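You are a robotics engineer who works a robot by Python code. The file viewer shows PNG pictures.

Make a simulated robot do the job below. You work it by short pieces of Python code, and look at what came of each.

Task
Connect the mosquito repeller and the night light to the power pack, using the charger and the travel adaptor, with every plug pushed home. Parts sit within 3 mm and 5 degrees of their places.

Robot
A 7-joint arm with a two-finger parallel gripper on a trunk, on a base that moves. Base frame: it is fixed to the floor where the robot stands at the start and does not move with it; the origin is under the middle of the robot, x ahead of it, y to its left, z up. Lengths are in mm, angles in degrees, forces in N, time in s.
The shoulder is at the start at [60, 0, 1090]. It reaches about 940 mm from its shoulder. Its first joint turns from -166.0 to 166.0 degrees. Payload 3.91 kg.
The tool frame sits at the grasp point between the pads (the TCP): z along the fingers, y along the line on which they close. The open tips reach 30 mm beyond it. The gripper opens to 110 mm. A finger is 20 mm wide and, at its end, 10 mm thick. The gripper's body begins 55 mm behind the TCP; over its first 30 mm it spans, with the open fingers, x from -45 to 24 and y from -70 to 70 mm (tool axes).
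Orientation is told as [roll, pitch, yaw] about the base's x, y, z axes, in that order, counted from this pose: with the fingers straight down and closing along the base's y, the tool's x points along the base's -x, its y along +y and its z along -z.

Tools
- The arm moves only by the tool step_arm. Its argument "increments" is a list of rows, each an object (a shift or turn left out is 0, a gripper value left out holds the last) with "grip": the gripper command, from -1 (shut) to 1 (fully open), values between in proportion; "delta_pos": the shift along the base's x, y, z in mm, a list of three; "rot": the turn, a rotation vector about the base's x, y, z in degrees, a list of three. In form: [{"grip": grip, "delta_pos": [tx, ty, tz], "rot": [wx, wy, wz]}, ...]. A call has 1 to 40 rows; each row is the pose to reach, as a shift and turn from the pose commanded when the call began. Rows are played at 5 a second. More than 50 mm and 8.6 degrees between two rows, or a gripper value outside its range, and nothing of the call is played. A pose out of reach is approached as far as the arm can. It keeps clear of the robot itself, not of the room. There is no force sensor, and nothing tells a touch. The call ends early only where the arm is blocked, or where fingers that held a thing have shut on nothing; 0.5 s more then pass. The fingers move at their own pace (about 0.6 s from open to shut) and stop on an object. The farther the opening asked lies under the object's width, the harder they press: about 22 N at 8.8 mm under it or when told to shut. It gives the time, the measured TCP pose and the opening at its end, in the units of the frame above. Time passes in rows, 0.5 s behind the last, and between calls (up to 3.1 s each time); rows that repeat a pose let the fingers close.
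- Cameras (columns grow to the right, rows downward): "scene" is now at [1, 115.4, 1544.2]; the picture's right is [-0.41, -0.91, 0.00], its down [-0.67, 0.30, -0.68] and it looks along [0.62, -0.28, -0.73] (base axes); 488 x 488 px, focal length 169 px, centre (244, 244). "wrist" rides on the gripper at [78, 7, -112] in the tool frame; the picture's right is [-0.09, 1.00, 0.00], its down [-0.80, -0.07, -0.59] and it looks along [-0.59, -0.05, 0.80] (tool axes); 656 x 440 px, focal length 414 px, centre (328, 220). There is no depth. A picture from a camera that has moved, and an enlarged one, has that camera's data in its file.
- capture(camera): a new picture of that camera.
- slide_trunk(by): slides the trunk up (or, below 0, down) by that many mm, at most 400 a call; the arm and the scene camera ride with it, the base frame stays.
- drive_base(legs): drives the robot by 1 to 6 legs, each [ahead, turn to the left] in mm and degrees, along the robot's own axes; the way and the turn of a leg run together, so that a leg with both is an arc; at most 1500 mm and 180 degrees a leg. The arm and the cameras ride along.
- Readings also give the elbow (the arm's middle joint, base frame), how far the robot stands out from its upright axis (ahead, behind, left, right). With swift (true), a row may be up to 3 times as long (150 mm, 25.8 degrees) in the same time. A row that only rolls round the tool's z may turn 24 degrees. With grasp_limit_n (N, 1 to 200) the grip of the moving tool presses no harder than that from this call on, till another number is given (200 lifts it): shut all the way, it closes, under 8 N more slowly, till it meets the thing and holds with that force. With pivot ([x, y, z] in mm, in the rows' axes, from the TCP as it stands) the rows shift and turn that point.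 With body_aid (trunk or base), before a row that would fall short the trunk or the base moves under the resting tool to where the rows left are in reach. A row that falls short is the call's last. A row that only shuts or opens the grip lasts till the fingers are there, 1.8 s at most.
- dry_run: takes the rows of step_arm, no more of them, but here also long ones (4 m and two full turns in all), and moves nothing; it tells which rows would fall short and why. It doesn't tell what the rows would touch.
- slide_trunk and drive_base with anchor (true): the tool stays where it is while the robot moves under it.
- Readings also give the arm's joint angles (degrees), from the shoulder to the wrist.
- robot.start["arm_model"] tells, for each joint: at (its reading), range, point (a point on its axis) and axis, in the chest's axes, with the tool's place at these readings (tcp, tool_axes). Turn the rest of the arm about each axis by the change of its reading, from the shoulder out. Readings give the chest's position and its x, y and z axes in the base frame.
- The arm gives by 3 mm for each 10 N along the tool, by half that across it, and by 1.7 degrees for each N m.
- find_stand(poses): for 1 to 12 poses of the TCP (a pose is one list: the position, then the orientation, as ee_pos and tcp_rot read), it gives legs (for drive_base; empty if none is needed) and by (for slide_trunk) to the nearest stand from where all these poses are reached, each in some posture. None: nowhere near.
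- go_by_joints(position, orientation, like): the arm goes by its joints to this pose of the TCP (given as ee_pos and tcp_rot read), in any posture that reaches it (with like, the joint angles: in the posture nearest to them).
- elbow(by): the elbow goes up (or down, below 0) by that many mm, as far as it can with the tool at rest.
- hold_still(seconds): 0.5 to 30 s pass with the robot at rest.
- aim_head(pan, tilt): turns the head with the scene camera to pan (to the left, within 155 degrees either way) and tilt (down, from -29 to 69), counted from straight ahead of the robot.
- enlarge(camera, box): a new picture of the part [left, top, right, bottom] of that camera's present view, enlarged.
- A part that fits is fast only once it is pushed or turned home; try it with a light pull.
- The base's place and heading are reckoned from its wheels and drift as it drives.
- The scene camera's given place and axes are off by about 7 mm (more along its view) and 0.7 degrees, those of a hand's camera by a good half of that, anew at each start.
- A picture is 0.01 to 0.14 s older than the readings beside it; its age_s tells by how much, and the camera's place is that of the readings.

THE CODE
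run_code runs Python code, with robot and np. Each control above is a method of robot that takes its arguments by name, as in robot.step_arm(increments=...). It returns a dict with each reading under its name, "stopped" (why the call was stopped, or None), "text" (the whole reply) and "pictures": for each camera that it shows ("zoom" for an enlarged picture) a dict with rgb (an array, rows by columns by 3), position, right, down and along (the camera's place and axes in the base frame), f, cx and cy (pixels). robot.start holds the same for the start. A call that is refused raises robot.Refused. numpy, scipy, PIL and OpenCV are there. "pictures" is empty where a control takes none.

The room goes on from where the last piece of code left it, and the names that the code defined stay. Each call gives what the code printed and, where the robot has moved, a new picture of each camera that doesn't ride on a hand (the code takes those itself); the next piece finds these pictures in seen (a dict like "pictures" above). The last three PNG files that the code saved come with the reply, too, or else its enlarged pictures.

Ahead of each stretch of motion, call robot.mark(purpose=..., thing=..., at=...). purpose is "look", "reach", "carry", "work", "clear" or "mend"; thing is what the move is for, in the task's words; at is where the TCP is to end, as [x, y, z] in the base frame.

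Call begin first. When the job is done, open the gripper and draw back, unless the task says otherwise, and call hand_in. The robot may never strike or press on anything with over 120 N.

Request:
begin()

```text
The code runs in /workdir/runs/start0.
time_s: 0.0
ee_pos: [237.3, -253.8, 1124.7]
tcp_rot: [-0.1, 0.0, 0.0]
width: 109.9
joint angles: [14.6, -9.8, -36.4, 127.6, -6.6, 60.4, -47.3]
elbow: [20.0, -17.5, 1468.6]
trunk travel left (down, up): [-535.0, 75.0]
robot x, y, heading: [1.1, -1.3, 0.2]
stands out: [294.0, 250.0, 258.0, 323.0]
chest position: [-1.1, -0.6, 1088.7]
chest axes: [[1.0, 0.0, 0.0], [0.0, 1.0, 0.0], [0.0, 0.0, 1.0]]
head pan, tilt: [-24.1, 47.3]
at 0 s; pictures: scene
```

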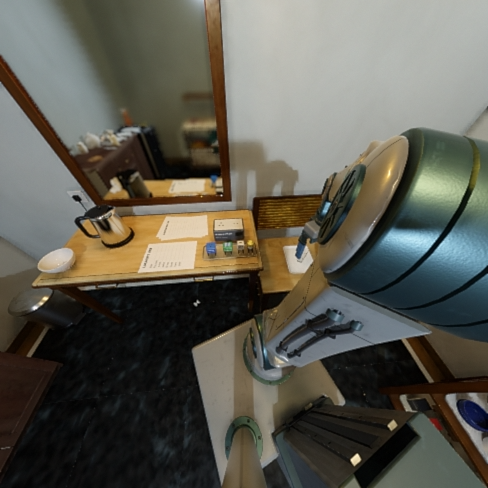

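```python
print(robot.start.keys())
print(robot.start['text'])
print(robot.start['arm_model'])
p=robot.start['pictures']['scene']
print({k:v for k,v in p.items() if k!='rgb'})
r=robot.enlarge(camera='scene',box=[190,200,270,280])
print(r['text']); z=r['pictures']['zoom'];print({k:v for k,v in z.items() if k!='rgb'}, z['rgb'].shape)
r2=robot.capture(camera='wrist')
from PIL import Image
Image.fromarray(r2['pictures']['wrist']['rgb']).save('w.png')
Image.fromarray(z['rgb']).resize((976,976),Image.LANCZOS).save('z.png')
```

```text
dict_keys(['stopped', 'text', 'time_s', 'ee_pos', 'tcp_rot', 'width', 'joint angles', 'elbow', 'trunk travel left (down, up)', 'robot x, y, heading', 'stands out', 'chest position', 'chest axes', 'head pan, tilt', 'pictures', 'arm_model'])
time_s: 0.0
ee_pos: [237.3, -253.8, 1124.7]
tcp_rot: [-0.1, 0.0, 0.0]
width: 109.9
joint angles: [14.6, -9.8, -36.4, 127.6, -6.6, 60.4, -47.3]
elbow: [20.0, -17.5, 1468.6]
trunk travel left (down, up): [-535.0, 75.0]
robot x, y, heading: [1.1, -1.3, 0.2]
stands out: [294.0, 250.0, 258.0, 323.0]
chest position: [-1.1, -0.6, 1088.7]
chest axes: [[1.0, 0.0, 0.0], [0.0, 1.0, 0.0], [0.0, 0.0, 1.0]]
head pan, tilt: [-24.1, 47.3]
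{'at': [14.58, -9.76, -36.42, 127.65, -6.65, 60.4, -47.3], 'range': [[-164.0, 164.0], [-84.0, 118.0], [-147.0, 147.0], [2.0, 147.0], [-164.0, 164.0], [-115.0, 115.0], [-172.0, 172.0]], 'point': [[60.0, 0.0, -159.9], [60.0, 0.0, 0.1], [41.3, 4.9, 112.4], [21.0, -13.1, 379.7], [96.4, -101.2, 357.0], [236.7, -253.3, 239.5], [236.7, -253.3, 169.5]], 'axis': [[0.0, 0.0, -1.0], [0.2517, 0.9678, 0.0], [-0.1641, 0.0427, 0.9855], [0.7688, 0.6315, 0.1007], [0.5896, -0.6391, -0.4939], [0.735, 0.6781, 0.0], [0.0, 0.0, -1.0]], 'slides': [False, False, False, False, False, False, False], 'tcp': [236.7, -253.3, 34.5], 'tool_axes': [[-1.0, 0.0001, 0.0], [0.0001, 1.0, 0.0], [0.0, 0.0, -1.0]]}
{'position': array([1.0000e+00, 1.1540e+02, 1.5442e+03]), 'right': array([-0.4085, -0.9127,  0.    ]), 'down': array([-0.6709,  0.3003, -0.678 ]), 'along': array([ 0.6189, -0.277 , -0.735 ]), 'f': 168.7, 'cx': 244.0, 'cy': 244.0, 'age_s': 0.042}
6.10 times; it has an f, cx and cy of its own
{'position': array([1.0000e+00, 1.1540e+02, 1.5442e+03]), 'right': array([-0.4085, -0.9127,  0.    ]), 'down': array([-0.6709,  0.3003, -0.678 ]), 'along': array([ 0.6189, -0.277 , -0.735 ]), 'f': 1029.0, 'cx': 329.4, 'cy': 268.4, 'age_s': 0.042} (488, 488, 3)
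at 0 s; pictures: w.png, z.png
```

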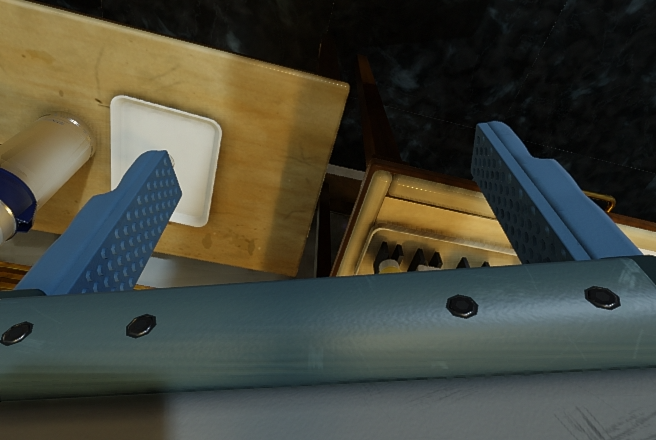

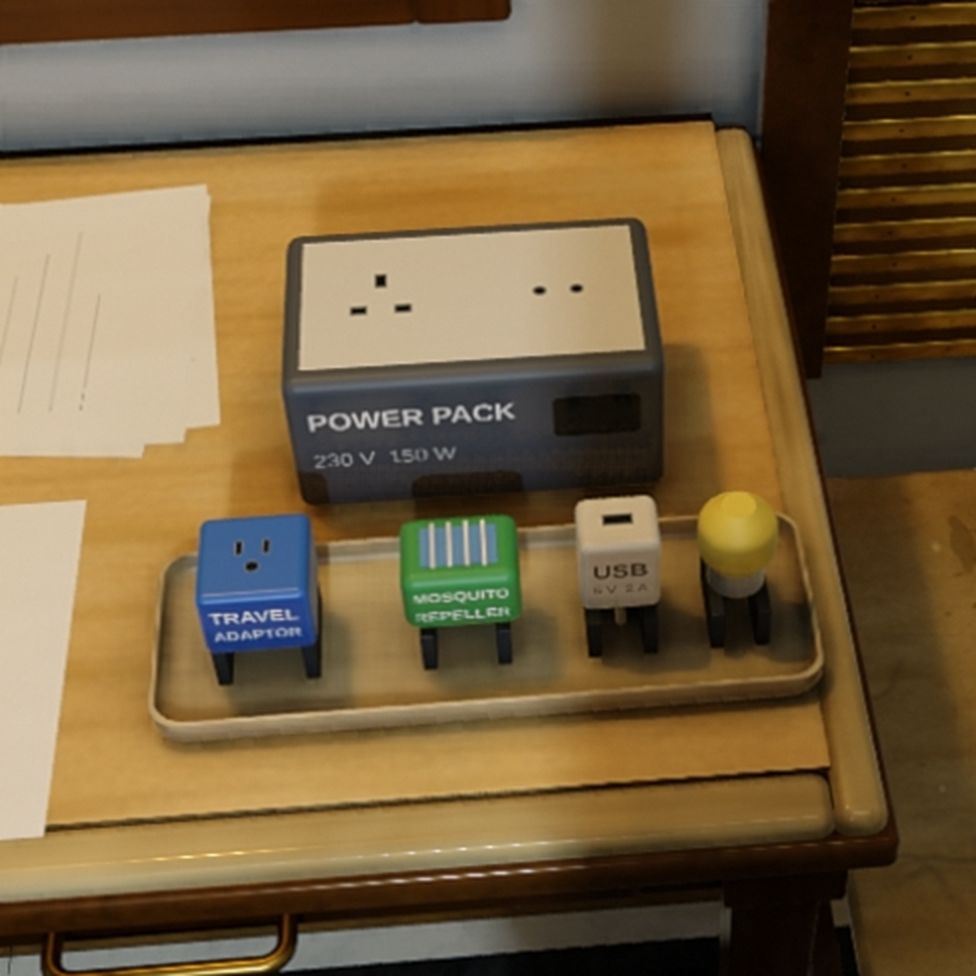

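```python
import cv2
from scipy.spatial.transform import Rotation as Rot
def ray(p,u,v):
    d=np.array(p['along'])+np.array(p['right'])*(u-p['cx'])/p['f']+np.array(p['down'])*(v-p['cy'])/p['f']
    return np.array(p['position']),d
def onz(p,u,v,z):
    o,d=ray(p,u,v); return o+d*(z-o[2])/d[2]
def proj(p,X):
    d=np.array(X)-np.array(p['position']); zz=d@np.array(p['along'])
    return np.stack([p['cx']+p['f']*(d@np.array(p['right']))/zz,p['cy']+p['f']*(d@np.array(p['down']))/zz],-1)
def save(p,name,s=2):
    im=Image.fromarray(p['rgb']); im.resize((int(im.width*s),int(im.height*s)),Image.LANCZOS).save(name)
z0=z
for zz in [780,800,820,840,860,880]:
    a=onz(z0,358/2,311/2,zz);b=onz(z0,403/2,308/2,zz);c=onz(z0,539/2,290.5/2,zz);d=onz(z0,576.5/2,288/2,zz)
    print(zz,a.round(),c.round(),np.linalg.norm(a-b),np.linalg.norm(c-d))
za=robot.enlarge(camera='scene',box=[200,232,236,268])['pictures']['zoom']
zb=robot.enlarge(camera='scene',box=[226,230,262,266])['pictures']['zoom']
save(za,'a.png');save(zb,'b.png')
zc=robot.enlarge(camera='scene',box=[100,140,340,380])['pictures']['zoom'];save(zc,'c.png')
```

```text
780 [871. -89. 780.] [ 846. -188.  780.] 25.20785314506661 21.347526181531375
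800 [848. -83. 800.] [ 824. -180.  800.] 24.548134402719974 20.788836671415343
820 [826. -78. 820.] [ 802. -172.  820.] 23.888415660373262 20.2301471612994
840 [803. -73. 840.] [ 780. -164.  840.] 23.22869691802652 19.67145765118339
860 [780. -67. 860.] [ 758. -156.  860.] 22.568978175679934 19.112768141067427
880 [757. -62. 880.] [ 735. -149.  880.] 21.90925943333323 18.554078630951413
at 0 s; pictures: a.png, b.png, c.png
```

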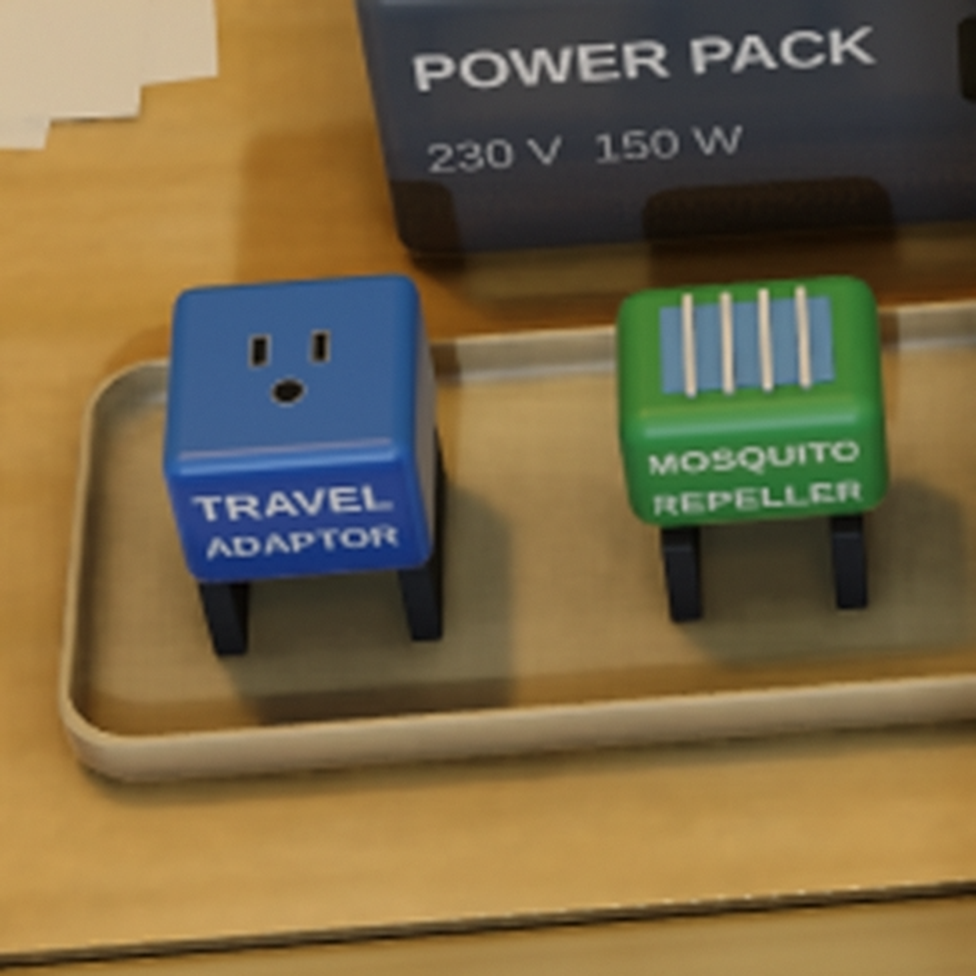

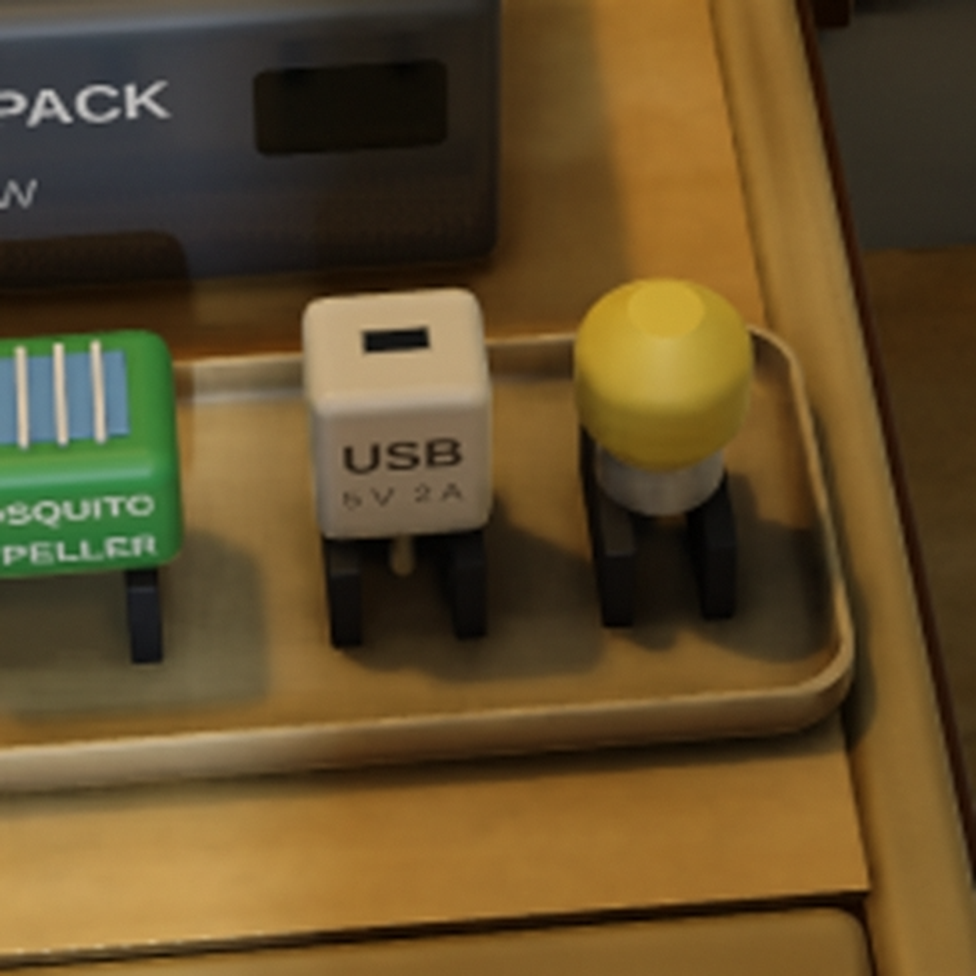

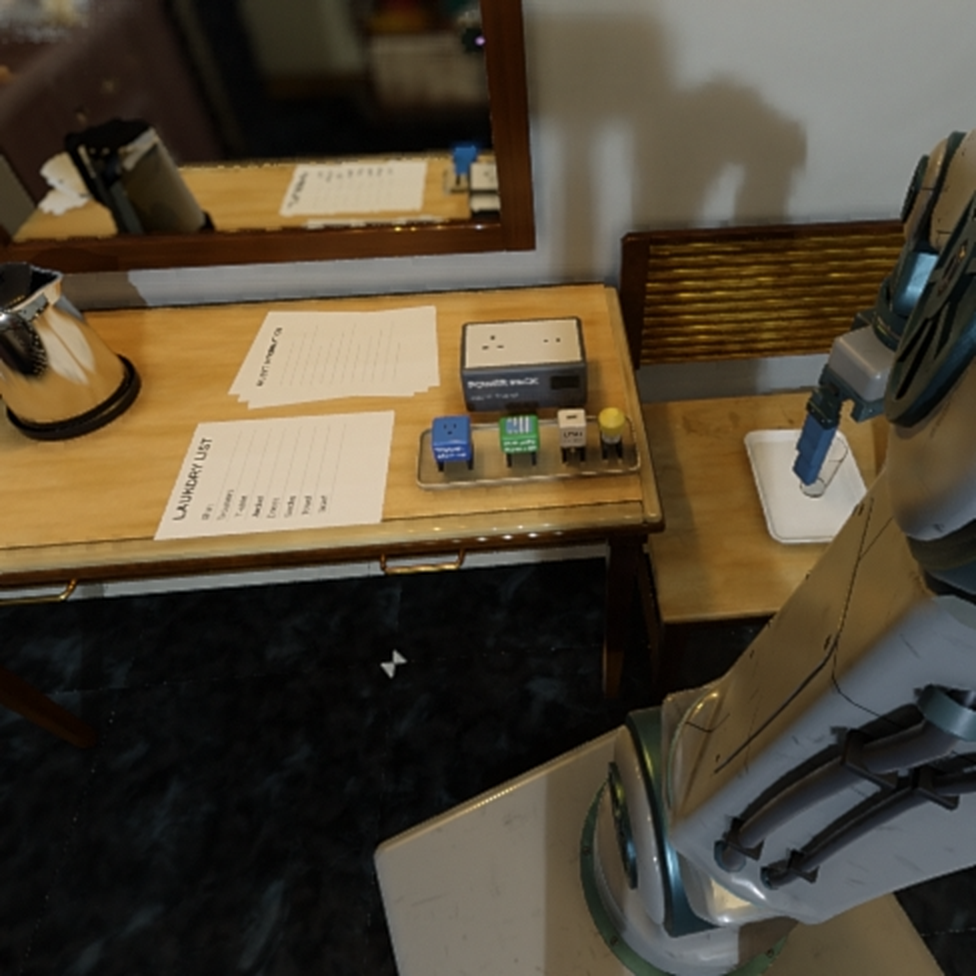

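```python
zm=robot.enlarge(camera='scene',box=[200,168,232,200])['pictures']['zoom'];save(zm,'a.png')
w0=r2['pictures']['wrist'];print({k:v for k,v in w0.items() if k!='rgb'})
zw=robot.enlarge(camera='wrist',box=[330,150,540,290])['pictures']['zoom'];save(zw,'b.png',1.5);print({k:v for k,v in zw.items() if k!='rgb'},zw['rgb'].shape)
zd=robot.enlarge(camera='scene',box=[180,240,340,400])['pictures']['zoom']
im=(np.clip((zd['rgb']/255.)**0.5,0,1)*255).astype(np.uint8);Image.fromarray(im).resize((976,976)).save('c.png')
print(r2.keys())
```

```text
{'position': array([ 157.8, -247.2, 1235.8]), 'right': array([8.810e-02, 9.961e-01, 8.000e-04]), 'down': array([ 0.801 , -0.0713,  0.5944]), 'along': array([ 0.5921, -0.0516, -0.8042]), 'f': 414.2, 'cx': 328.0, 'cy': 220.0, 'age_s': 0.029}
{'position': array([ 157.8, -247.2, 1235.8]), 'right': array([8.810e-02, 9.961e-01, 8.000e-04]), 'down': array([ 0.801 , -0.0713,  0.5944]), 'along': array([ 0.5921, -0.0516, -0.8042]), 'f': 1293.8, 'cx': -6.2, 'cy': 220.0, 'age_s': 0.029} (440, 656, 3)
dict_keys(['stopped', 'text', 'taken', 'pictures'])
at 0 s; pictures: a.png, b.png, c.png
```

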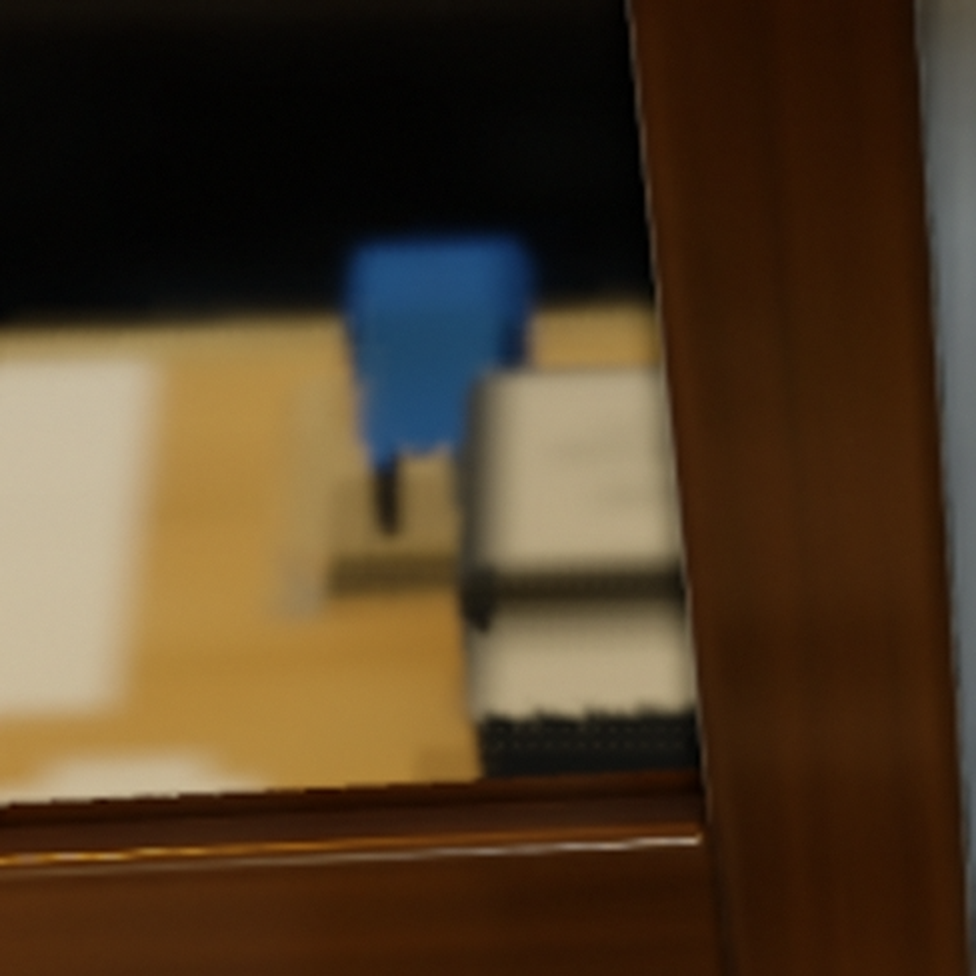

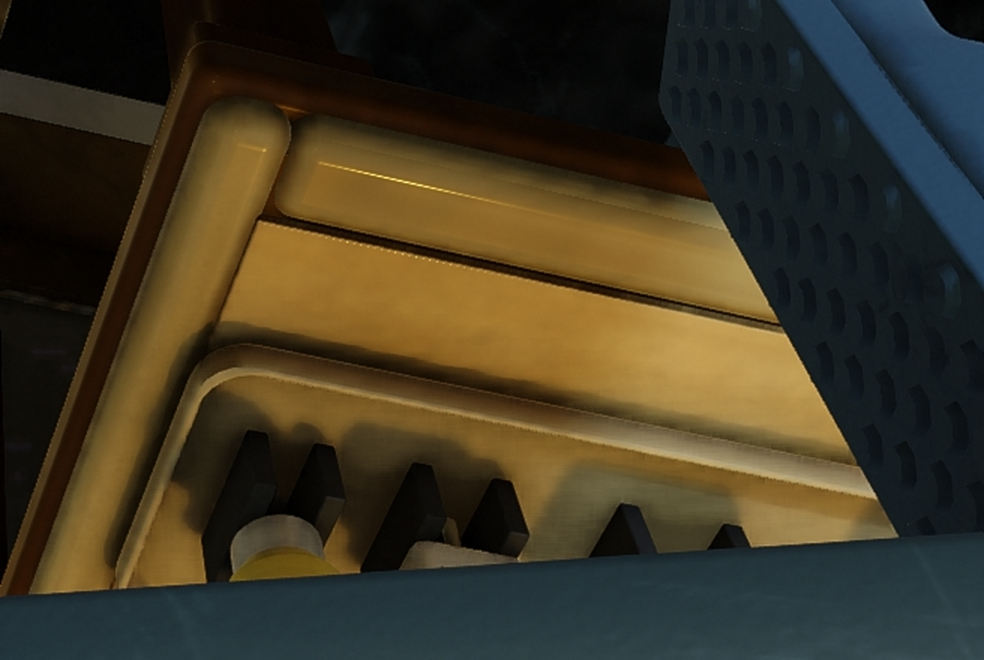

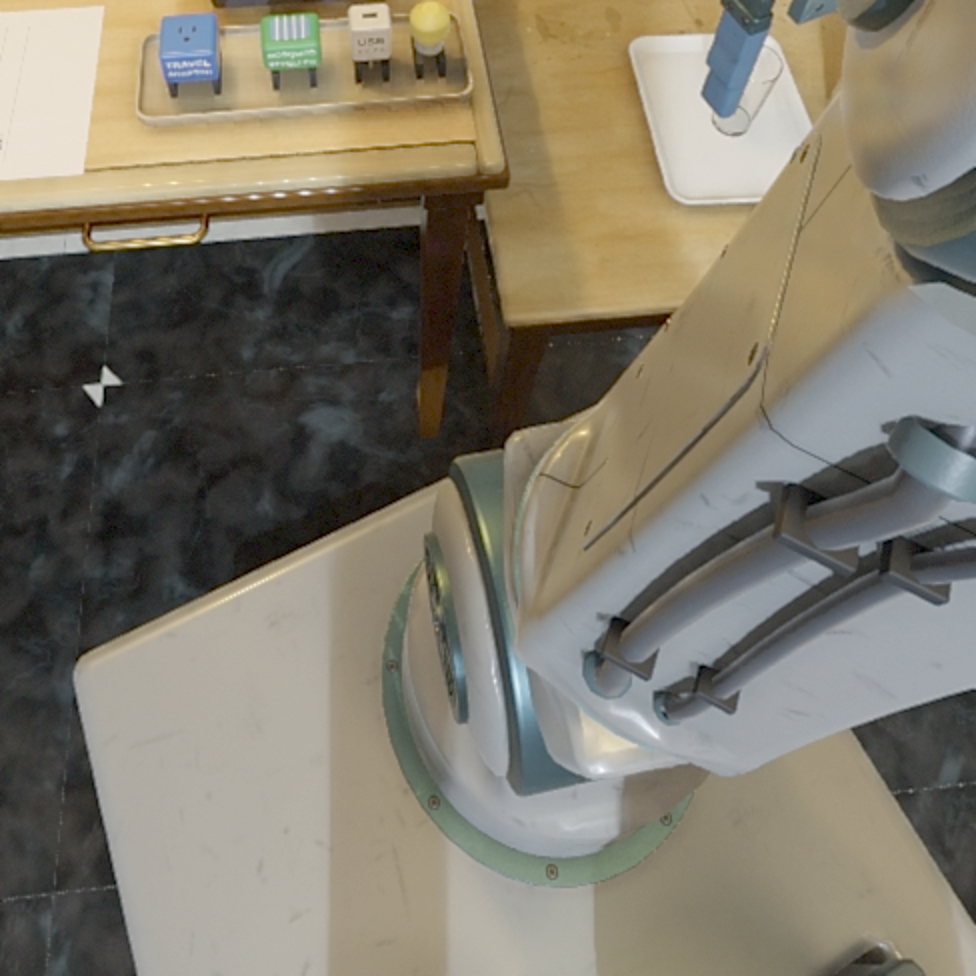

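```python
def tri(obs):
    A=np.zeros((3,3));b=np.zeros(3);L=[]
    for p,u,v in obs:
        o,d=ray(p,u,v);d/=np.linalg.norm(d);M=np.eye(3)-np.outer(d,d);A+=M;b+=M@o;L.append((M,o))
    X=np.linalg.solve(A,b);return X.round(1),[round(np.linalg.norm(M@(X-o)),1) for M,o in L]
print('corner',tri([(zb,867/2,890/2),(zw,259/1.5,219/1.5)]))
print('rail',tri([(zb,734/2,617/2),(zw,247/1.5,431/1.5)]))
print('rail',tri([(zb,333/2,646/2),(zw,513/1.5,481/1.5)]))
zt=785
for n,(u,v) in dict(fr=(663,530),fl=(0,580),br=(615,287),bl=(130,310)).items(): print(n,onz(zc,u/2,v/2,zt).round())
print('leg',onz(zd,429/2,436/2,0))
for zz in [300,500,700,900,930]: print(zz,onz(zd,76/2,668/2,zz).round(),onz(zd,440/2,484/2,zz).round(),onz(zd,900/2,820/2,zz).round())
for n,(u,v,zz) in dict(ad=(254,553,850),mo=(460,545,850),us=(617,520,860),nl=(738,505,870),p1=(303,243,865),p2=(630,225,865),p3=(645,350,865),p4=(299,371,865)).items(): print(n,onz(z0,u/2,v/2,zz).round())
print('bench',tri([(zd,508/2,324/2),(w0,349,85)]))
```

```text
corner (array([ 491.2, -195. ,  750.1]), [np.float64(8.1), np.float64(8.1)])
rail (array([ 569.3, -200.4,  753.8]), [np.float64(7.1), np.float64(7.1)])
rail (array([ 594.9, -114.1,  757.9]), [np.float64(7.1), np.float64(7.1)])
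fr [ 424. -185.  785.]
fl [695. 602. 785.]
br [ 929. -359.  785.]
bl [1220.  456.  785.]
leg [ 515.45139277 -177.90490175    0.        ]
300 [349. 319. 300.] [ 360. -109.  300.] [-100. -375.  300.]
500 [293. 286. 500.] [302. -73. 500.] [ -84. -297.  500.]
700 [237. 254. 700.] [245. -37. 700.] [ -67. -218.  700.]
900 [181. 221. 900.] [187.  -1. 900.] [ -51. -139.  900.]
930 [173. 216. 930.] [178.   5. 930.] [ -49. -127.  930.]
ad [652.  26. 850.]
mo [618. -61. 850.]
us [ 594. -129.  860.]
nl [ 572. -179.  870.]
p1 [837. -57. 865.]
p2 [ 781. -217.  865.]
p3 [ 689. -185.  865.]
p4 [744. -26. 865.]
bench (array([ 429.8, -228. ,  457.4]), [np.float64(9.9), np.float64(9.9)])
at 0 s; pictures: none, as the robot has not moved
```

```python
robot.mark(purpose='reach',thing='mosquito repeller',at=[290,-340,1125])
r=robot.drive_base(legs=[[150,-19.3]]);print(r['text'])
r=robot.aim_head(pan=0,tilt=42);print(r['text'])
z1=robot.enlarge(camera='scene',box=[200,225,290,315])['pictures']['zoom'];save(z1,'a.png')
print({k:v for k,v in z1.items() if k!='rgb'})
```

```text
time_s: 1.7
ee_pos: [285.1, -341.8, 1123.8]
tcp_rot: [0.0, 0.0, -19.4]
width: 109.9
joint angles: [14.6, -9.7, -36.5, 127.6, -6.6, 60.4, -47.4]
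elbow: [159.9, -40.9, 1470.5]
trunk travel left (down, up): [-535.0, 75.0]
robot x, y, heading: [145.2, -26.2, -19.5]
stands out: [294.0, 250.0, 258.0, 324.0]
chest position: [145.0, -22.3, 1089.8]
chest axes: [[0.9433, -0.3321, -0.0004], [0.3321, 0.9433, 0.0], [0.0003, -0.0002, 1.0]]
head pan, tilt: [-24.1, 47.3]
time_s: 3.0
ee_pos: [284.7, -341.6, 1123.9]
tcp_rot: [0.0, 0.0, -19.4]
width: 109.9
joint angles: [14.6, -9.7, -36.5, 127.6, -6.6, 60.4, -47.4]
elbow: [159.9, -40.9, 1470.5]
trunk travel left (down, up): [-535.0, 75.0]
robot x, y, heading: [145.2, -26.2, -19.5]
stands out: [293.0, 250.0, 258.0, 324.0]
chest position: [144.7, -22.1, 1089.8]
chest axes: [[0.9433, -0.332, 0.0], [0.332, 0.9433, 0.0], [0.0, 0.0, 1.0]]
head pan, tilt: [0.0, 41.9]
{'position': array([ 207.1,  113. , 1552.4]), 'right': array([-0.3313, -0.9435,  0.    ]), 'down': array([-0.6307,  0.2214, -0.7438]), 'along': array([ 0.7018, -0.2464, -0.6684]), 'f': 914.7, 'cx': 238.6, 'cy': 103.0, 'age_s': 0.047}
at 3 s; pictures: scene, a.png
```

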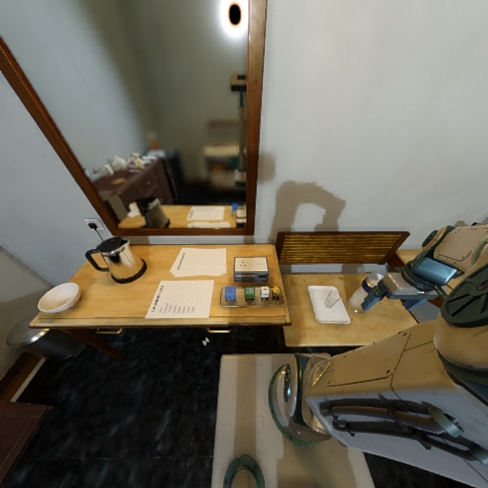

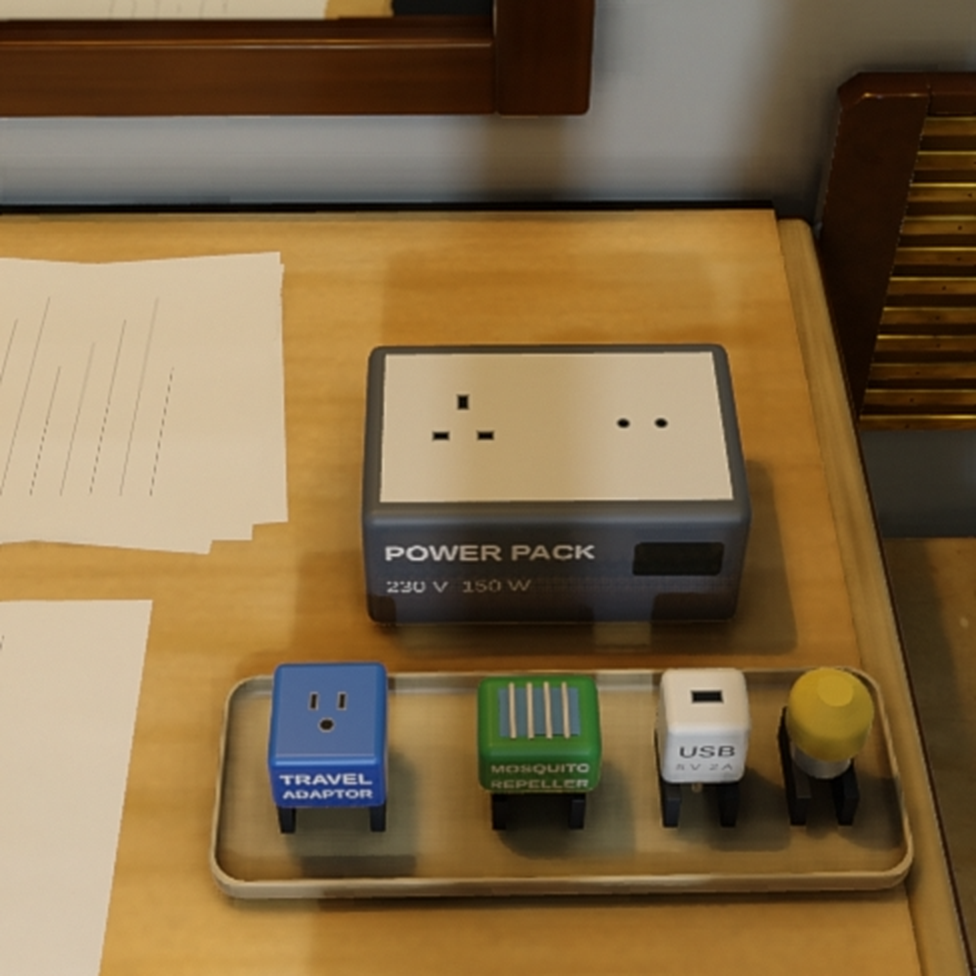

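```python
YAW=-19.3
Rw=Rot.from_euler('z',YAW,degrees=True).as_matrix()
W=lambda X:np.array(X,float)@Rw      # base->work
B=lambda X:np.array(X,float)@Rw.T    # work->base
z1=robot.enlarge(camera='scene',box=[212,240,292,320])['pictures']['zoom'];save(z1,'a.png')
robot.mark(purpose='reach',thing='mosquito repeller',at=[285,-342,894])
r=robot.slide_trunk(by=-230);print(r['text'])
z2=robot.enlarge(camera='scene',box=[208,212,304,308])['pictures']['zoom'];save(z2,'b.png')
print({k:v for k,v in z2.items() if k!='rgb'})
```

```text
time_s: 6.3
ee_pos: [285.5, -342.0, 895.0]
tcp_rot: [0.0, 0.0, -19.4]
width: 109.9
joint angles: [14.8, -9.8, -36.3, 127.5, -6.6, 60.5, -47.4]
elbow: [162.4, -44.5, 1241.5]
trunk travel left (down, up): [-305.0, 305.0]
robot x, y, heading: [145.2, -26.2, -19.5]
stands out: [294.0, 250.0, 258.0, 324.0]
chest position: [145.1, -23.8, 858.9]
chest axes: [[0.9433, -0.332, 0.0], [0.332, 0.9433, 0.0], [0.0, 0.0, 1.0]]
head pan, tilt: [0.1, 41.9]
{'position': array([ 207.1,  113. , 1322.3]), 'right': array([-0.3312, -0.9436,  0.    ]), 'down': array([-0.6306,  0.2213, -0.7438]), 'along': array([ 0.7019, -0.2464, -0.6683]), 'f': 857.5, 'cx': 183.0, 'cy': 162.7, 'age_s': 0.029}
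at 6 s; pictures: scene, a.png, b.png
```

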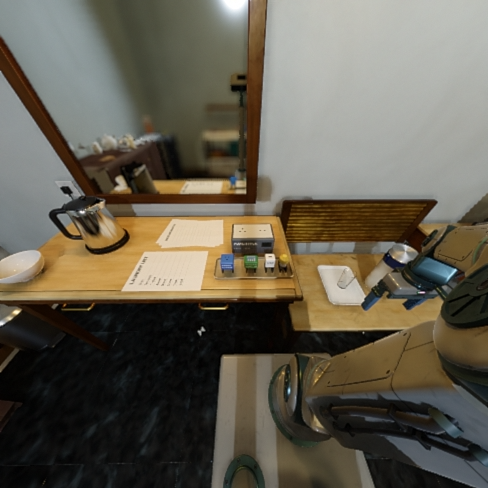

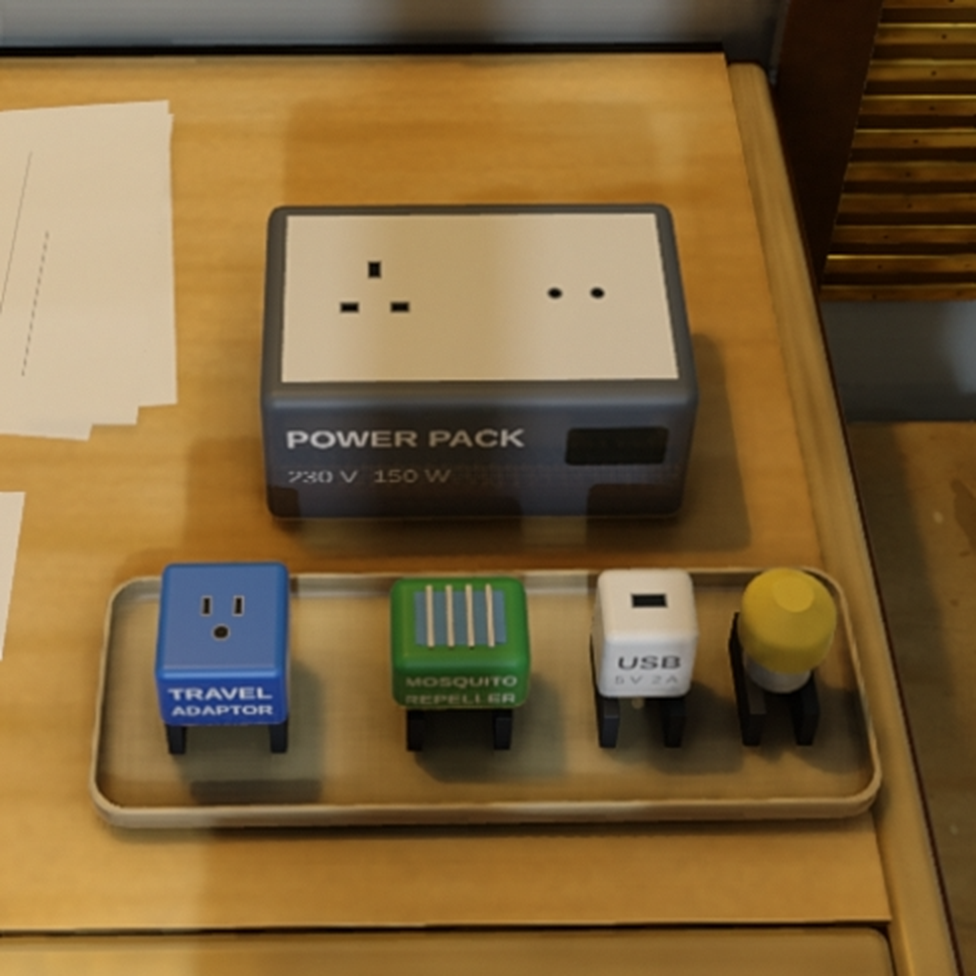

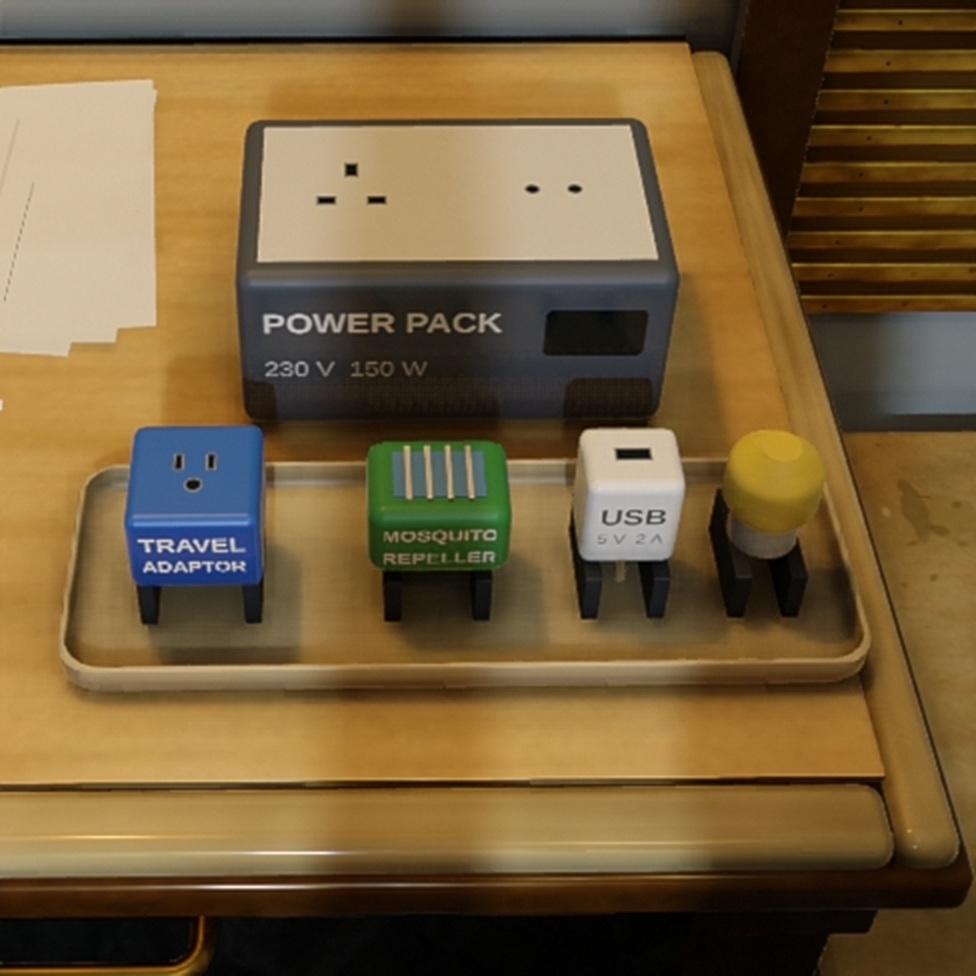

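```python
F=dict(ukL=((349.5,307),(326,200)),ukR=((400,307),(376.5,200)),ukE=((374.5,269.5),(351,169.5)),euL=((555,293),(532,189)),euR=((597.5,292.5),(575,188.5)),
usG=((221,632),(193,484.5)),usL=((206.5,605.5),(178.5,461.5)),usR=((238.5,605),(211,461)),usb=((649,600.5),(633,454)),nl=((793,595),(781,449)),
matFL=((416,645),(394,498)),matFR=((507,644),(487,497)),matBL=((414,593),(391,453)),corner=((890,920),(884,776)),railA=((169,753),(141,623)),railM=((408,749),(385,620)),
pFL=((282,382),(257,261)),pFR=((679,378),(658,259)),pBL=((287,215),(263,126)),pBR=((655,213),(631,125)))
for k,(a,b) in F.items():
    X,e=tri([(z1,a[0]/2,a[1]/2),(z2,b[0]/2,b[1]/2)]);print(k,W(X).round(1),e[0])
za=robot.enlarge(camera='scene',box=[215,245,265,295])['pictures']['zoom']
def saveg(p,name,s=2,g=0.6):
    im=(np.clip((p['rgb']/255.)**g,0,1)*255).astype(np.uint8);im=Image.fromarray(im); im.resize((int(im.width*s),int(im.height*s)),Image.LANCZOS).save(name)
saveg(za,'a.png')
w1=robot.capture(camera='wrist')['pictures']['wrist'];save(w1,'b.png',1.5)
print(W(r['ee_pos']))
```

```text
ukL [764.  192.6 853.1] 0.2
ukR [763.9 170.1 853.2] 0.2
ukE [785.7 181.6 853.8] 0.2
euL [772.3 100.4 852.9] 0.3
euR [772.3  81.2 853.2] 0.4
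usG [614.2 242.3 829.1] 0.1
usL [626.1 248.9 829.6] 0.1
usR [626.2 236.  829.8] 0.1
usb [623.9  70.6 836.1] 0.4
nl [625.7  12.6 837.2] 0.5
matFL [610.8 164.2 825.2] 0.3
matFR [610.9 127.8 825.6] 0.3
matBL [634.3 164.9 825.9] 0.2
corner [530.6 -22.4 756.6] 0.8
railA [599.1 266.9 762.5] 0.0
railM [601.4 167.1 761.4] 0.2
pFL [721.6 221.2 853.1] 0.0
pFR [725.1  49.5 851.3] 0.3
pBL [819.6 222.8 853.9] 0.1
pBR [821.1  50.5 853.4] 0.6
[ 382.49109398 -228.41806632  895.        ]
at 6 s; pictures: a.png, b.png
```

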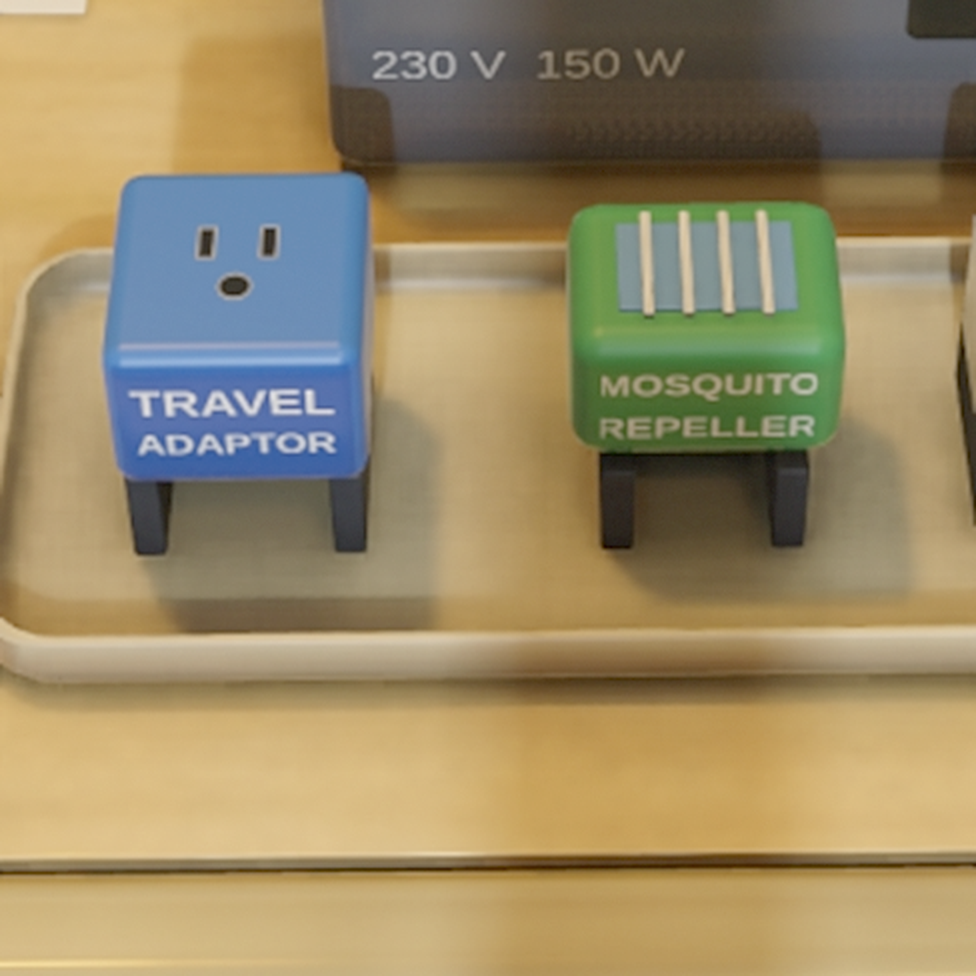

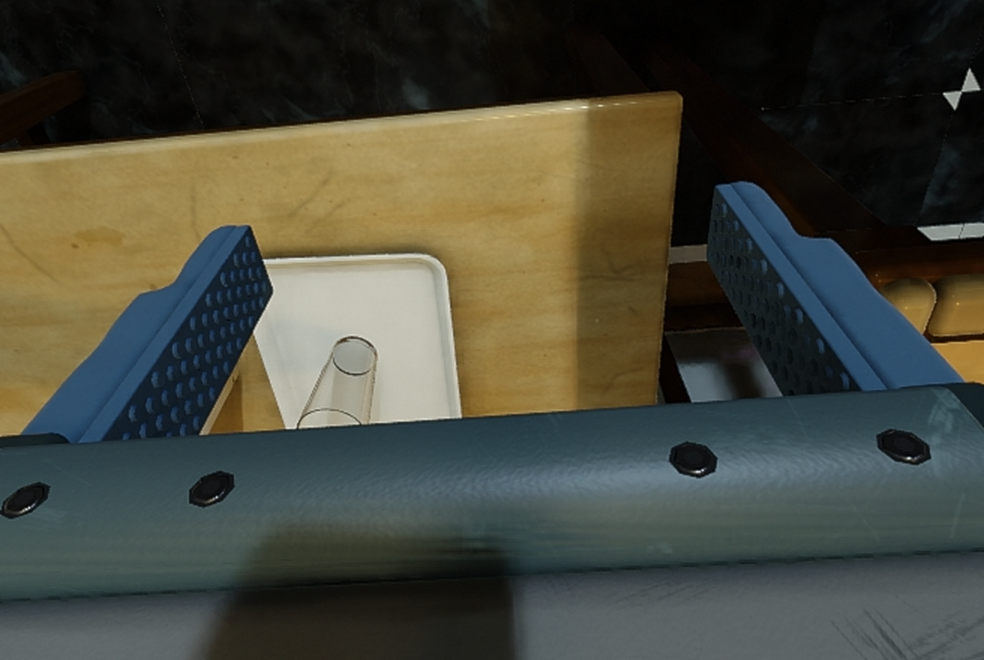

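```python
def zoomw(box): return robot.enlarge(camera='wrist',box=box)['pictures']['zoom']
fa=zoomw([110,135,230,215]);fb=zoomw([430,105,550,185])
saveg(fa,'a.png',1.5);saveg(fb,'b.png',1.5)
for p in (fa,fb,w1):print({k:v for k,v in p.items() if k!='rgb'},p['rgb'].shape)
def Rtool(rpy): return Rot.from_euler('xyz',rpy,degrees=True).as_matrix()@np.diag([-1,1,-1.])
Rt=Rtool(r['tcp_rot']);P=np.array(r['ee_pos'])
print((w1['position']-P)@Rt, np.array([w1['right'],w1['down'],w1['along']])@Rt)
for p,y in((fa,-55),(fb,55)):
    for x in (10,-10): print(x,y,proj(p,P+Rt@[x,y,30])*1.5)
```

```text
{'position': array([ 211.8, -309.1, 1006.2]), 'right': array([ 4.141e-01,  9.103e-01, -4.000e-04]), 'down': array([ 0.7317, -0.3325,  0.595 ]), 'along': array([ 0.5415, -0.2466, -0.8037]), 'f': 2264.1, 'cx': 1191.7, 'cy': 466.0, 'age_s': 0.049} (440, 656, 3)
{'position': array([ 211.8, -309.1, 1006.2]), 'right': array([ 4.141e-01,  9.103e-01, -4.000e-04]), 'down': array([ 0.7317, -0.3325,  0.595 ]), 'along': array([ 0.5415, -0.2466, -0.8037]), 'f': 2264.1, 'cx': -557.6, 'cy': 630.0, 'age_s': 0.049} (440, 656, 3)
{'position': array([ 211.8, -309.1, 1006.2]), 'right': array([ 4.141e-01,  9.103e-01, -4.000e-04]), 'down': array([ 0.7317, -0.3325,  0.595 ]), 'along': array([ 0.5415, -0.2466, -0.8037]), 'f': 414.2, 'cx': 328.0, 'cy': 220.0, 'age_s': 0.049} (440, 656, 3)
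[  80.44361113    6.55175003 -111.2       ] [[-8.82222243e-02  9.96163510e-01  4.00000000e-04]
 [-8.00599595e-01 -7.05792336e-02 -5.95000000e-01]
 [-5.92666004e-01 -5.27334545e-02  8.03700000e-01]]
10 -55 [607.95798634 200.2725499 ]
-10 -55 [725.22603856 554.23428544]
10 55 [376.64427632 254.62825189]
-10 55 [325.67326187 634.87594218]
at 6 s; pictures: a.png, b.png
```

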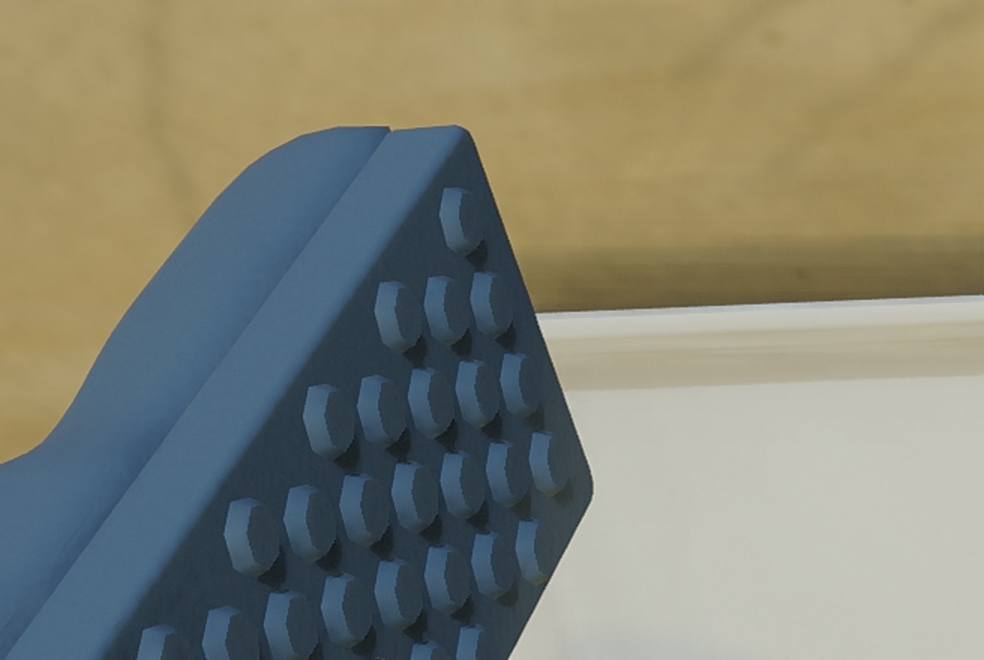

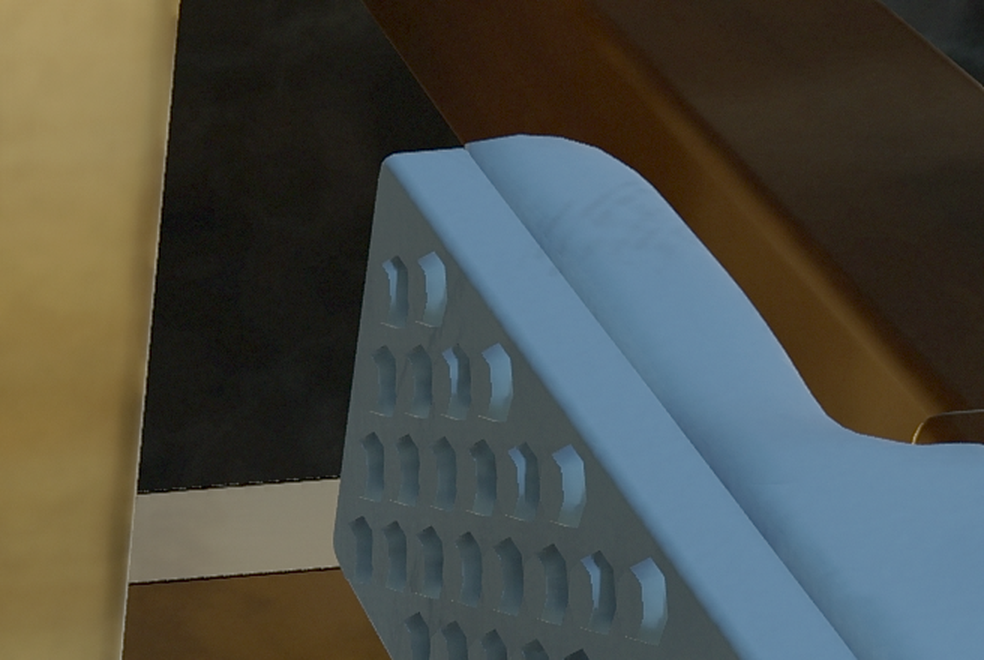

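```python
CAM0=np.array([78,7,-112.])
def info(p): return {k:v for k,v in p.items() if k!='rgb'}
cmd=W(np.array(w1['position'])-Rt@CAM0); print('cmd',cmd)
cmdyaw=0.
grip=1.
def g_of(w): return float(np.clip(w/55-1,-1,1))
def path_rows(pts,step=40,width=None,rot=None,nmin=2,gspan=(0,1)):
    P=np.array([cmd]+[np.array(p,float) for p in pts])
    for _ in range(4 if len(P)>2 else 0):
        Q=[P[0]]
        for i in range(len(P)-1):
            if i>0:Q.append(.75*P[i]+.25*P[i+1])
            if i<len(P)-2:Q.append(.25*P[i]+.75*P[i+1])
        Q.append(P[-1]);P=np.array(Q)
    s=np.r_[0,np.cumsum(np.linalg.norm(np.diff(P,axis=0),axis=1))];L=s[-1]
    n=max(nmin,int(np.ceil(L*1.35/step)));rows=[]
    for i in range(1,n+1):
        u=i/n;e=.3*u+.7*(3*u*u-2*u**3)
        X=np.array([np.interp(e*L,s,P[:,k]) for k in range(3)])
        row={'delta_pos':[float(x) for x in B(X-cmd)]}
        if width is not None:
            a=np.clip((u-gspan[0])/(gspan[1]-gspan[0]),0,1);row['grip']=float(grip+(g_of(width)-grip)*a)
        if rot is not None: row['rot']=[float(x) for x in B(rot)*e]
        rows.append(row)
    return rows
def go(pts,step=40,width=None,rot=None,nmin=2,gspan=(0,1),**kw):
    global cmd,grip,r
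    rows=path_rows(pts,step,width,rot,nmin,gspan)
    r=robot.step_arm(increments=rows,**kw)
    cmd=np.array(pts[-1],float)
    if width is not None: grip=g_of(width)
    print('stopped',r['stopped'],'cmd',cmd.round(2),'ee',W(r['ee_pos']).round(1),r['tcp_rot'],'w',r['width'],'t',r['time_s'],r['trunk travel left (down, up)'])
    return r
print(robot.dry_run(increments=path_rows([[470,-60,1000],[622,146,1000]],45))['text'])
for T in ([622,146,825],[775,181,1030],[625,12,835],[620,242,830]):
    print(robot.dry_run(increments=[{'delta_pos':list(B(np.array([622,146,1000])-cmd))},{'delta_pos':list(B(np.array(T)-cmd))}])['text'])
```

```text
cmd [ 380.04670423 -228.86205071  894.2       ]
every row is in reach
every row is in reach
every row is in reach
every row is in reach
every row is in reach
at 6 s; pictures: scene
```

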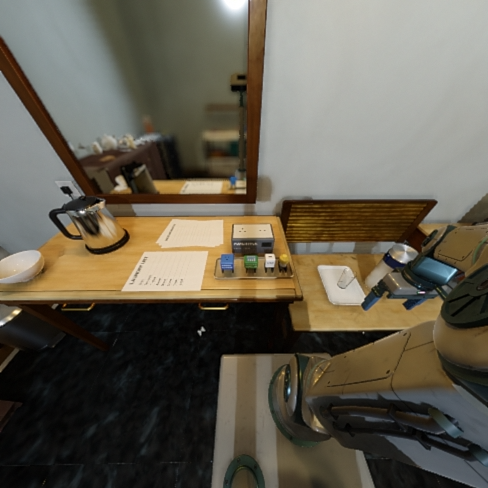

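```python
robot.mark(purpose='reach',thing='mosquito repeller',at=list(B([622,146,1010])))
go([[480,-50,1000],[622,146,1010]],48,width=90)
print(r['text'])
V={}
def snap(name):
    p=robot.capture(camera='wrist')['pictures']['wrist']
    V[name]=dict(p=p,cmd=cmd.copy(),ee=W(r['ee_pos']),rot=r['tcp_rot'],w=r['width'],z=[])
    Rc=np.array([p['right'],p['down'],p['along']]).T
    Rt=Rc@RC0.T
    print(name,'tcp from cam',W(p['position']-Rt@CAM0).round(2),'rot',Rot.from_matrix(Rw.T@Rt@np.diag([-1,1,-1.])).as_rotvec(degrees=True).round(2))
    return p
RC0=Rtool([0,0,-19.4]).T@np.array([w1['right'],w1['down'],w1['along']]).T
p=snap('A');save(p,'a.png',1.5)
```

```text
stopped None cmd [ 622.  146. 1010.] ee [ 622.7  146.3 1009.3] [-0.1, 0.2, -19.6] w 89.8 t 9.4 [-305.0, 305.0]
time_s: 9.4
ee_pos: [636.1, -67.7, 1009.3]
tcp_rot: [-0.1, 0.2, -19.6]
width: 89.8
joint angles: [-8.2, 7.3, 9.1, 91.8, -1.2, 81.2, 17.7]
elbow: [283.7, -53.1, 1230.6]
joints allow a turn about the tool's z of: [150.0, -190.0]
trunk travel left (down, up): [-305.0, 305.0]
robot x, y, heading: [145.2, -26.2, -19.5]
stands out: [528.0, 250.0, 258.0, 258.0]
chest position: [145.2, -23.7, 858.9]
chest axes: [[0.9433, -0.332, -0.0001], [0.332, 0.9433, -0.0001], [0.0001, 0.0001, 1.0]]
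head pan, tilt: [0.1, 41.9]
A tcp from cam [ 623.98  145.55 1009.47] rot [-0.19  0.19 -0.37]
at 9 s; pictures: scene, a.png
```

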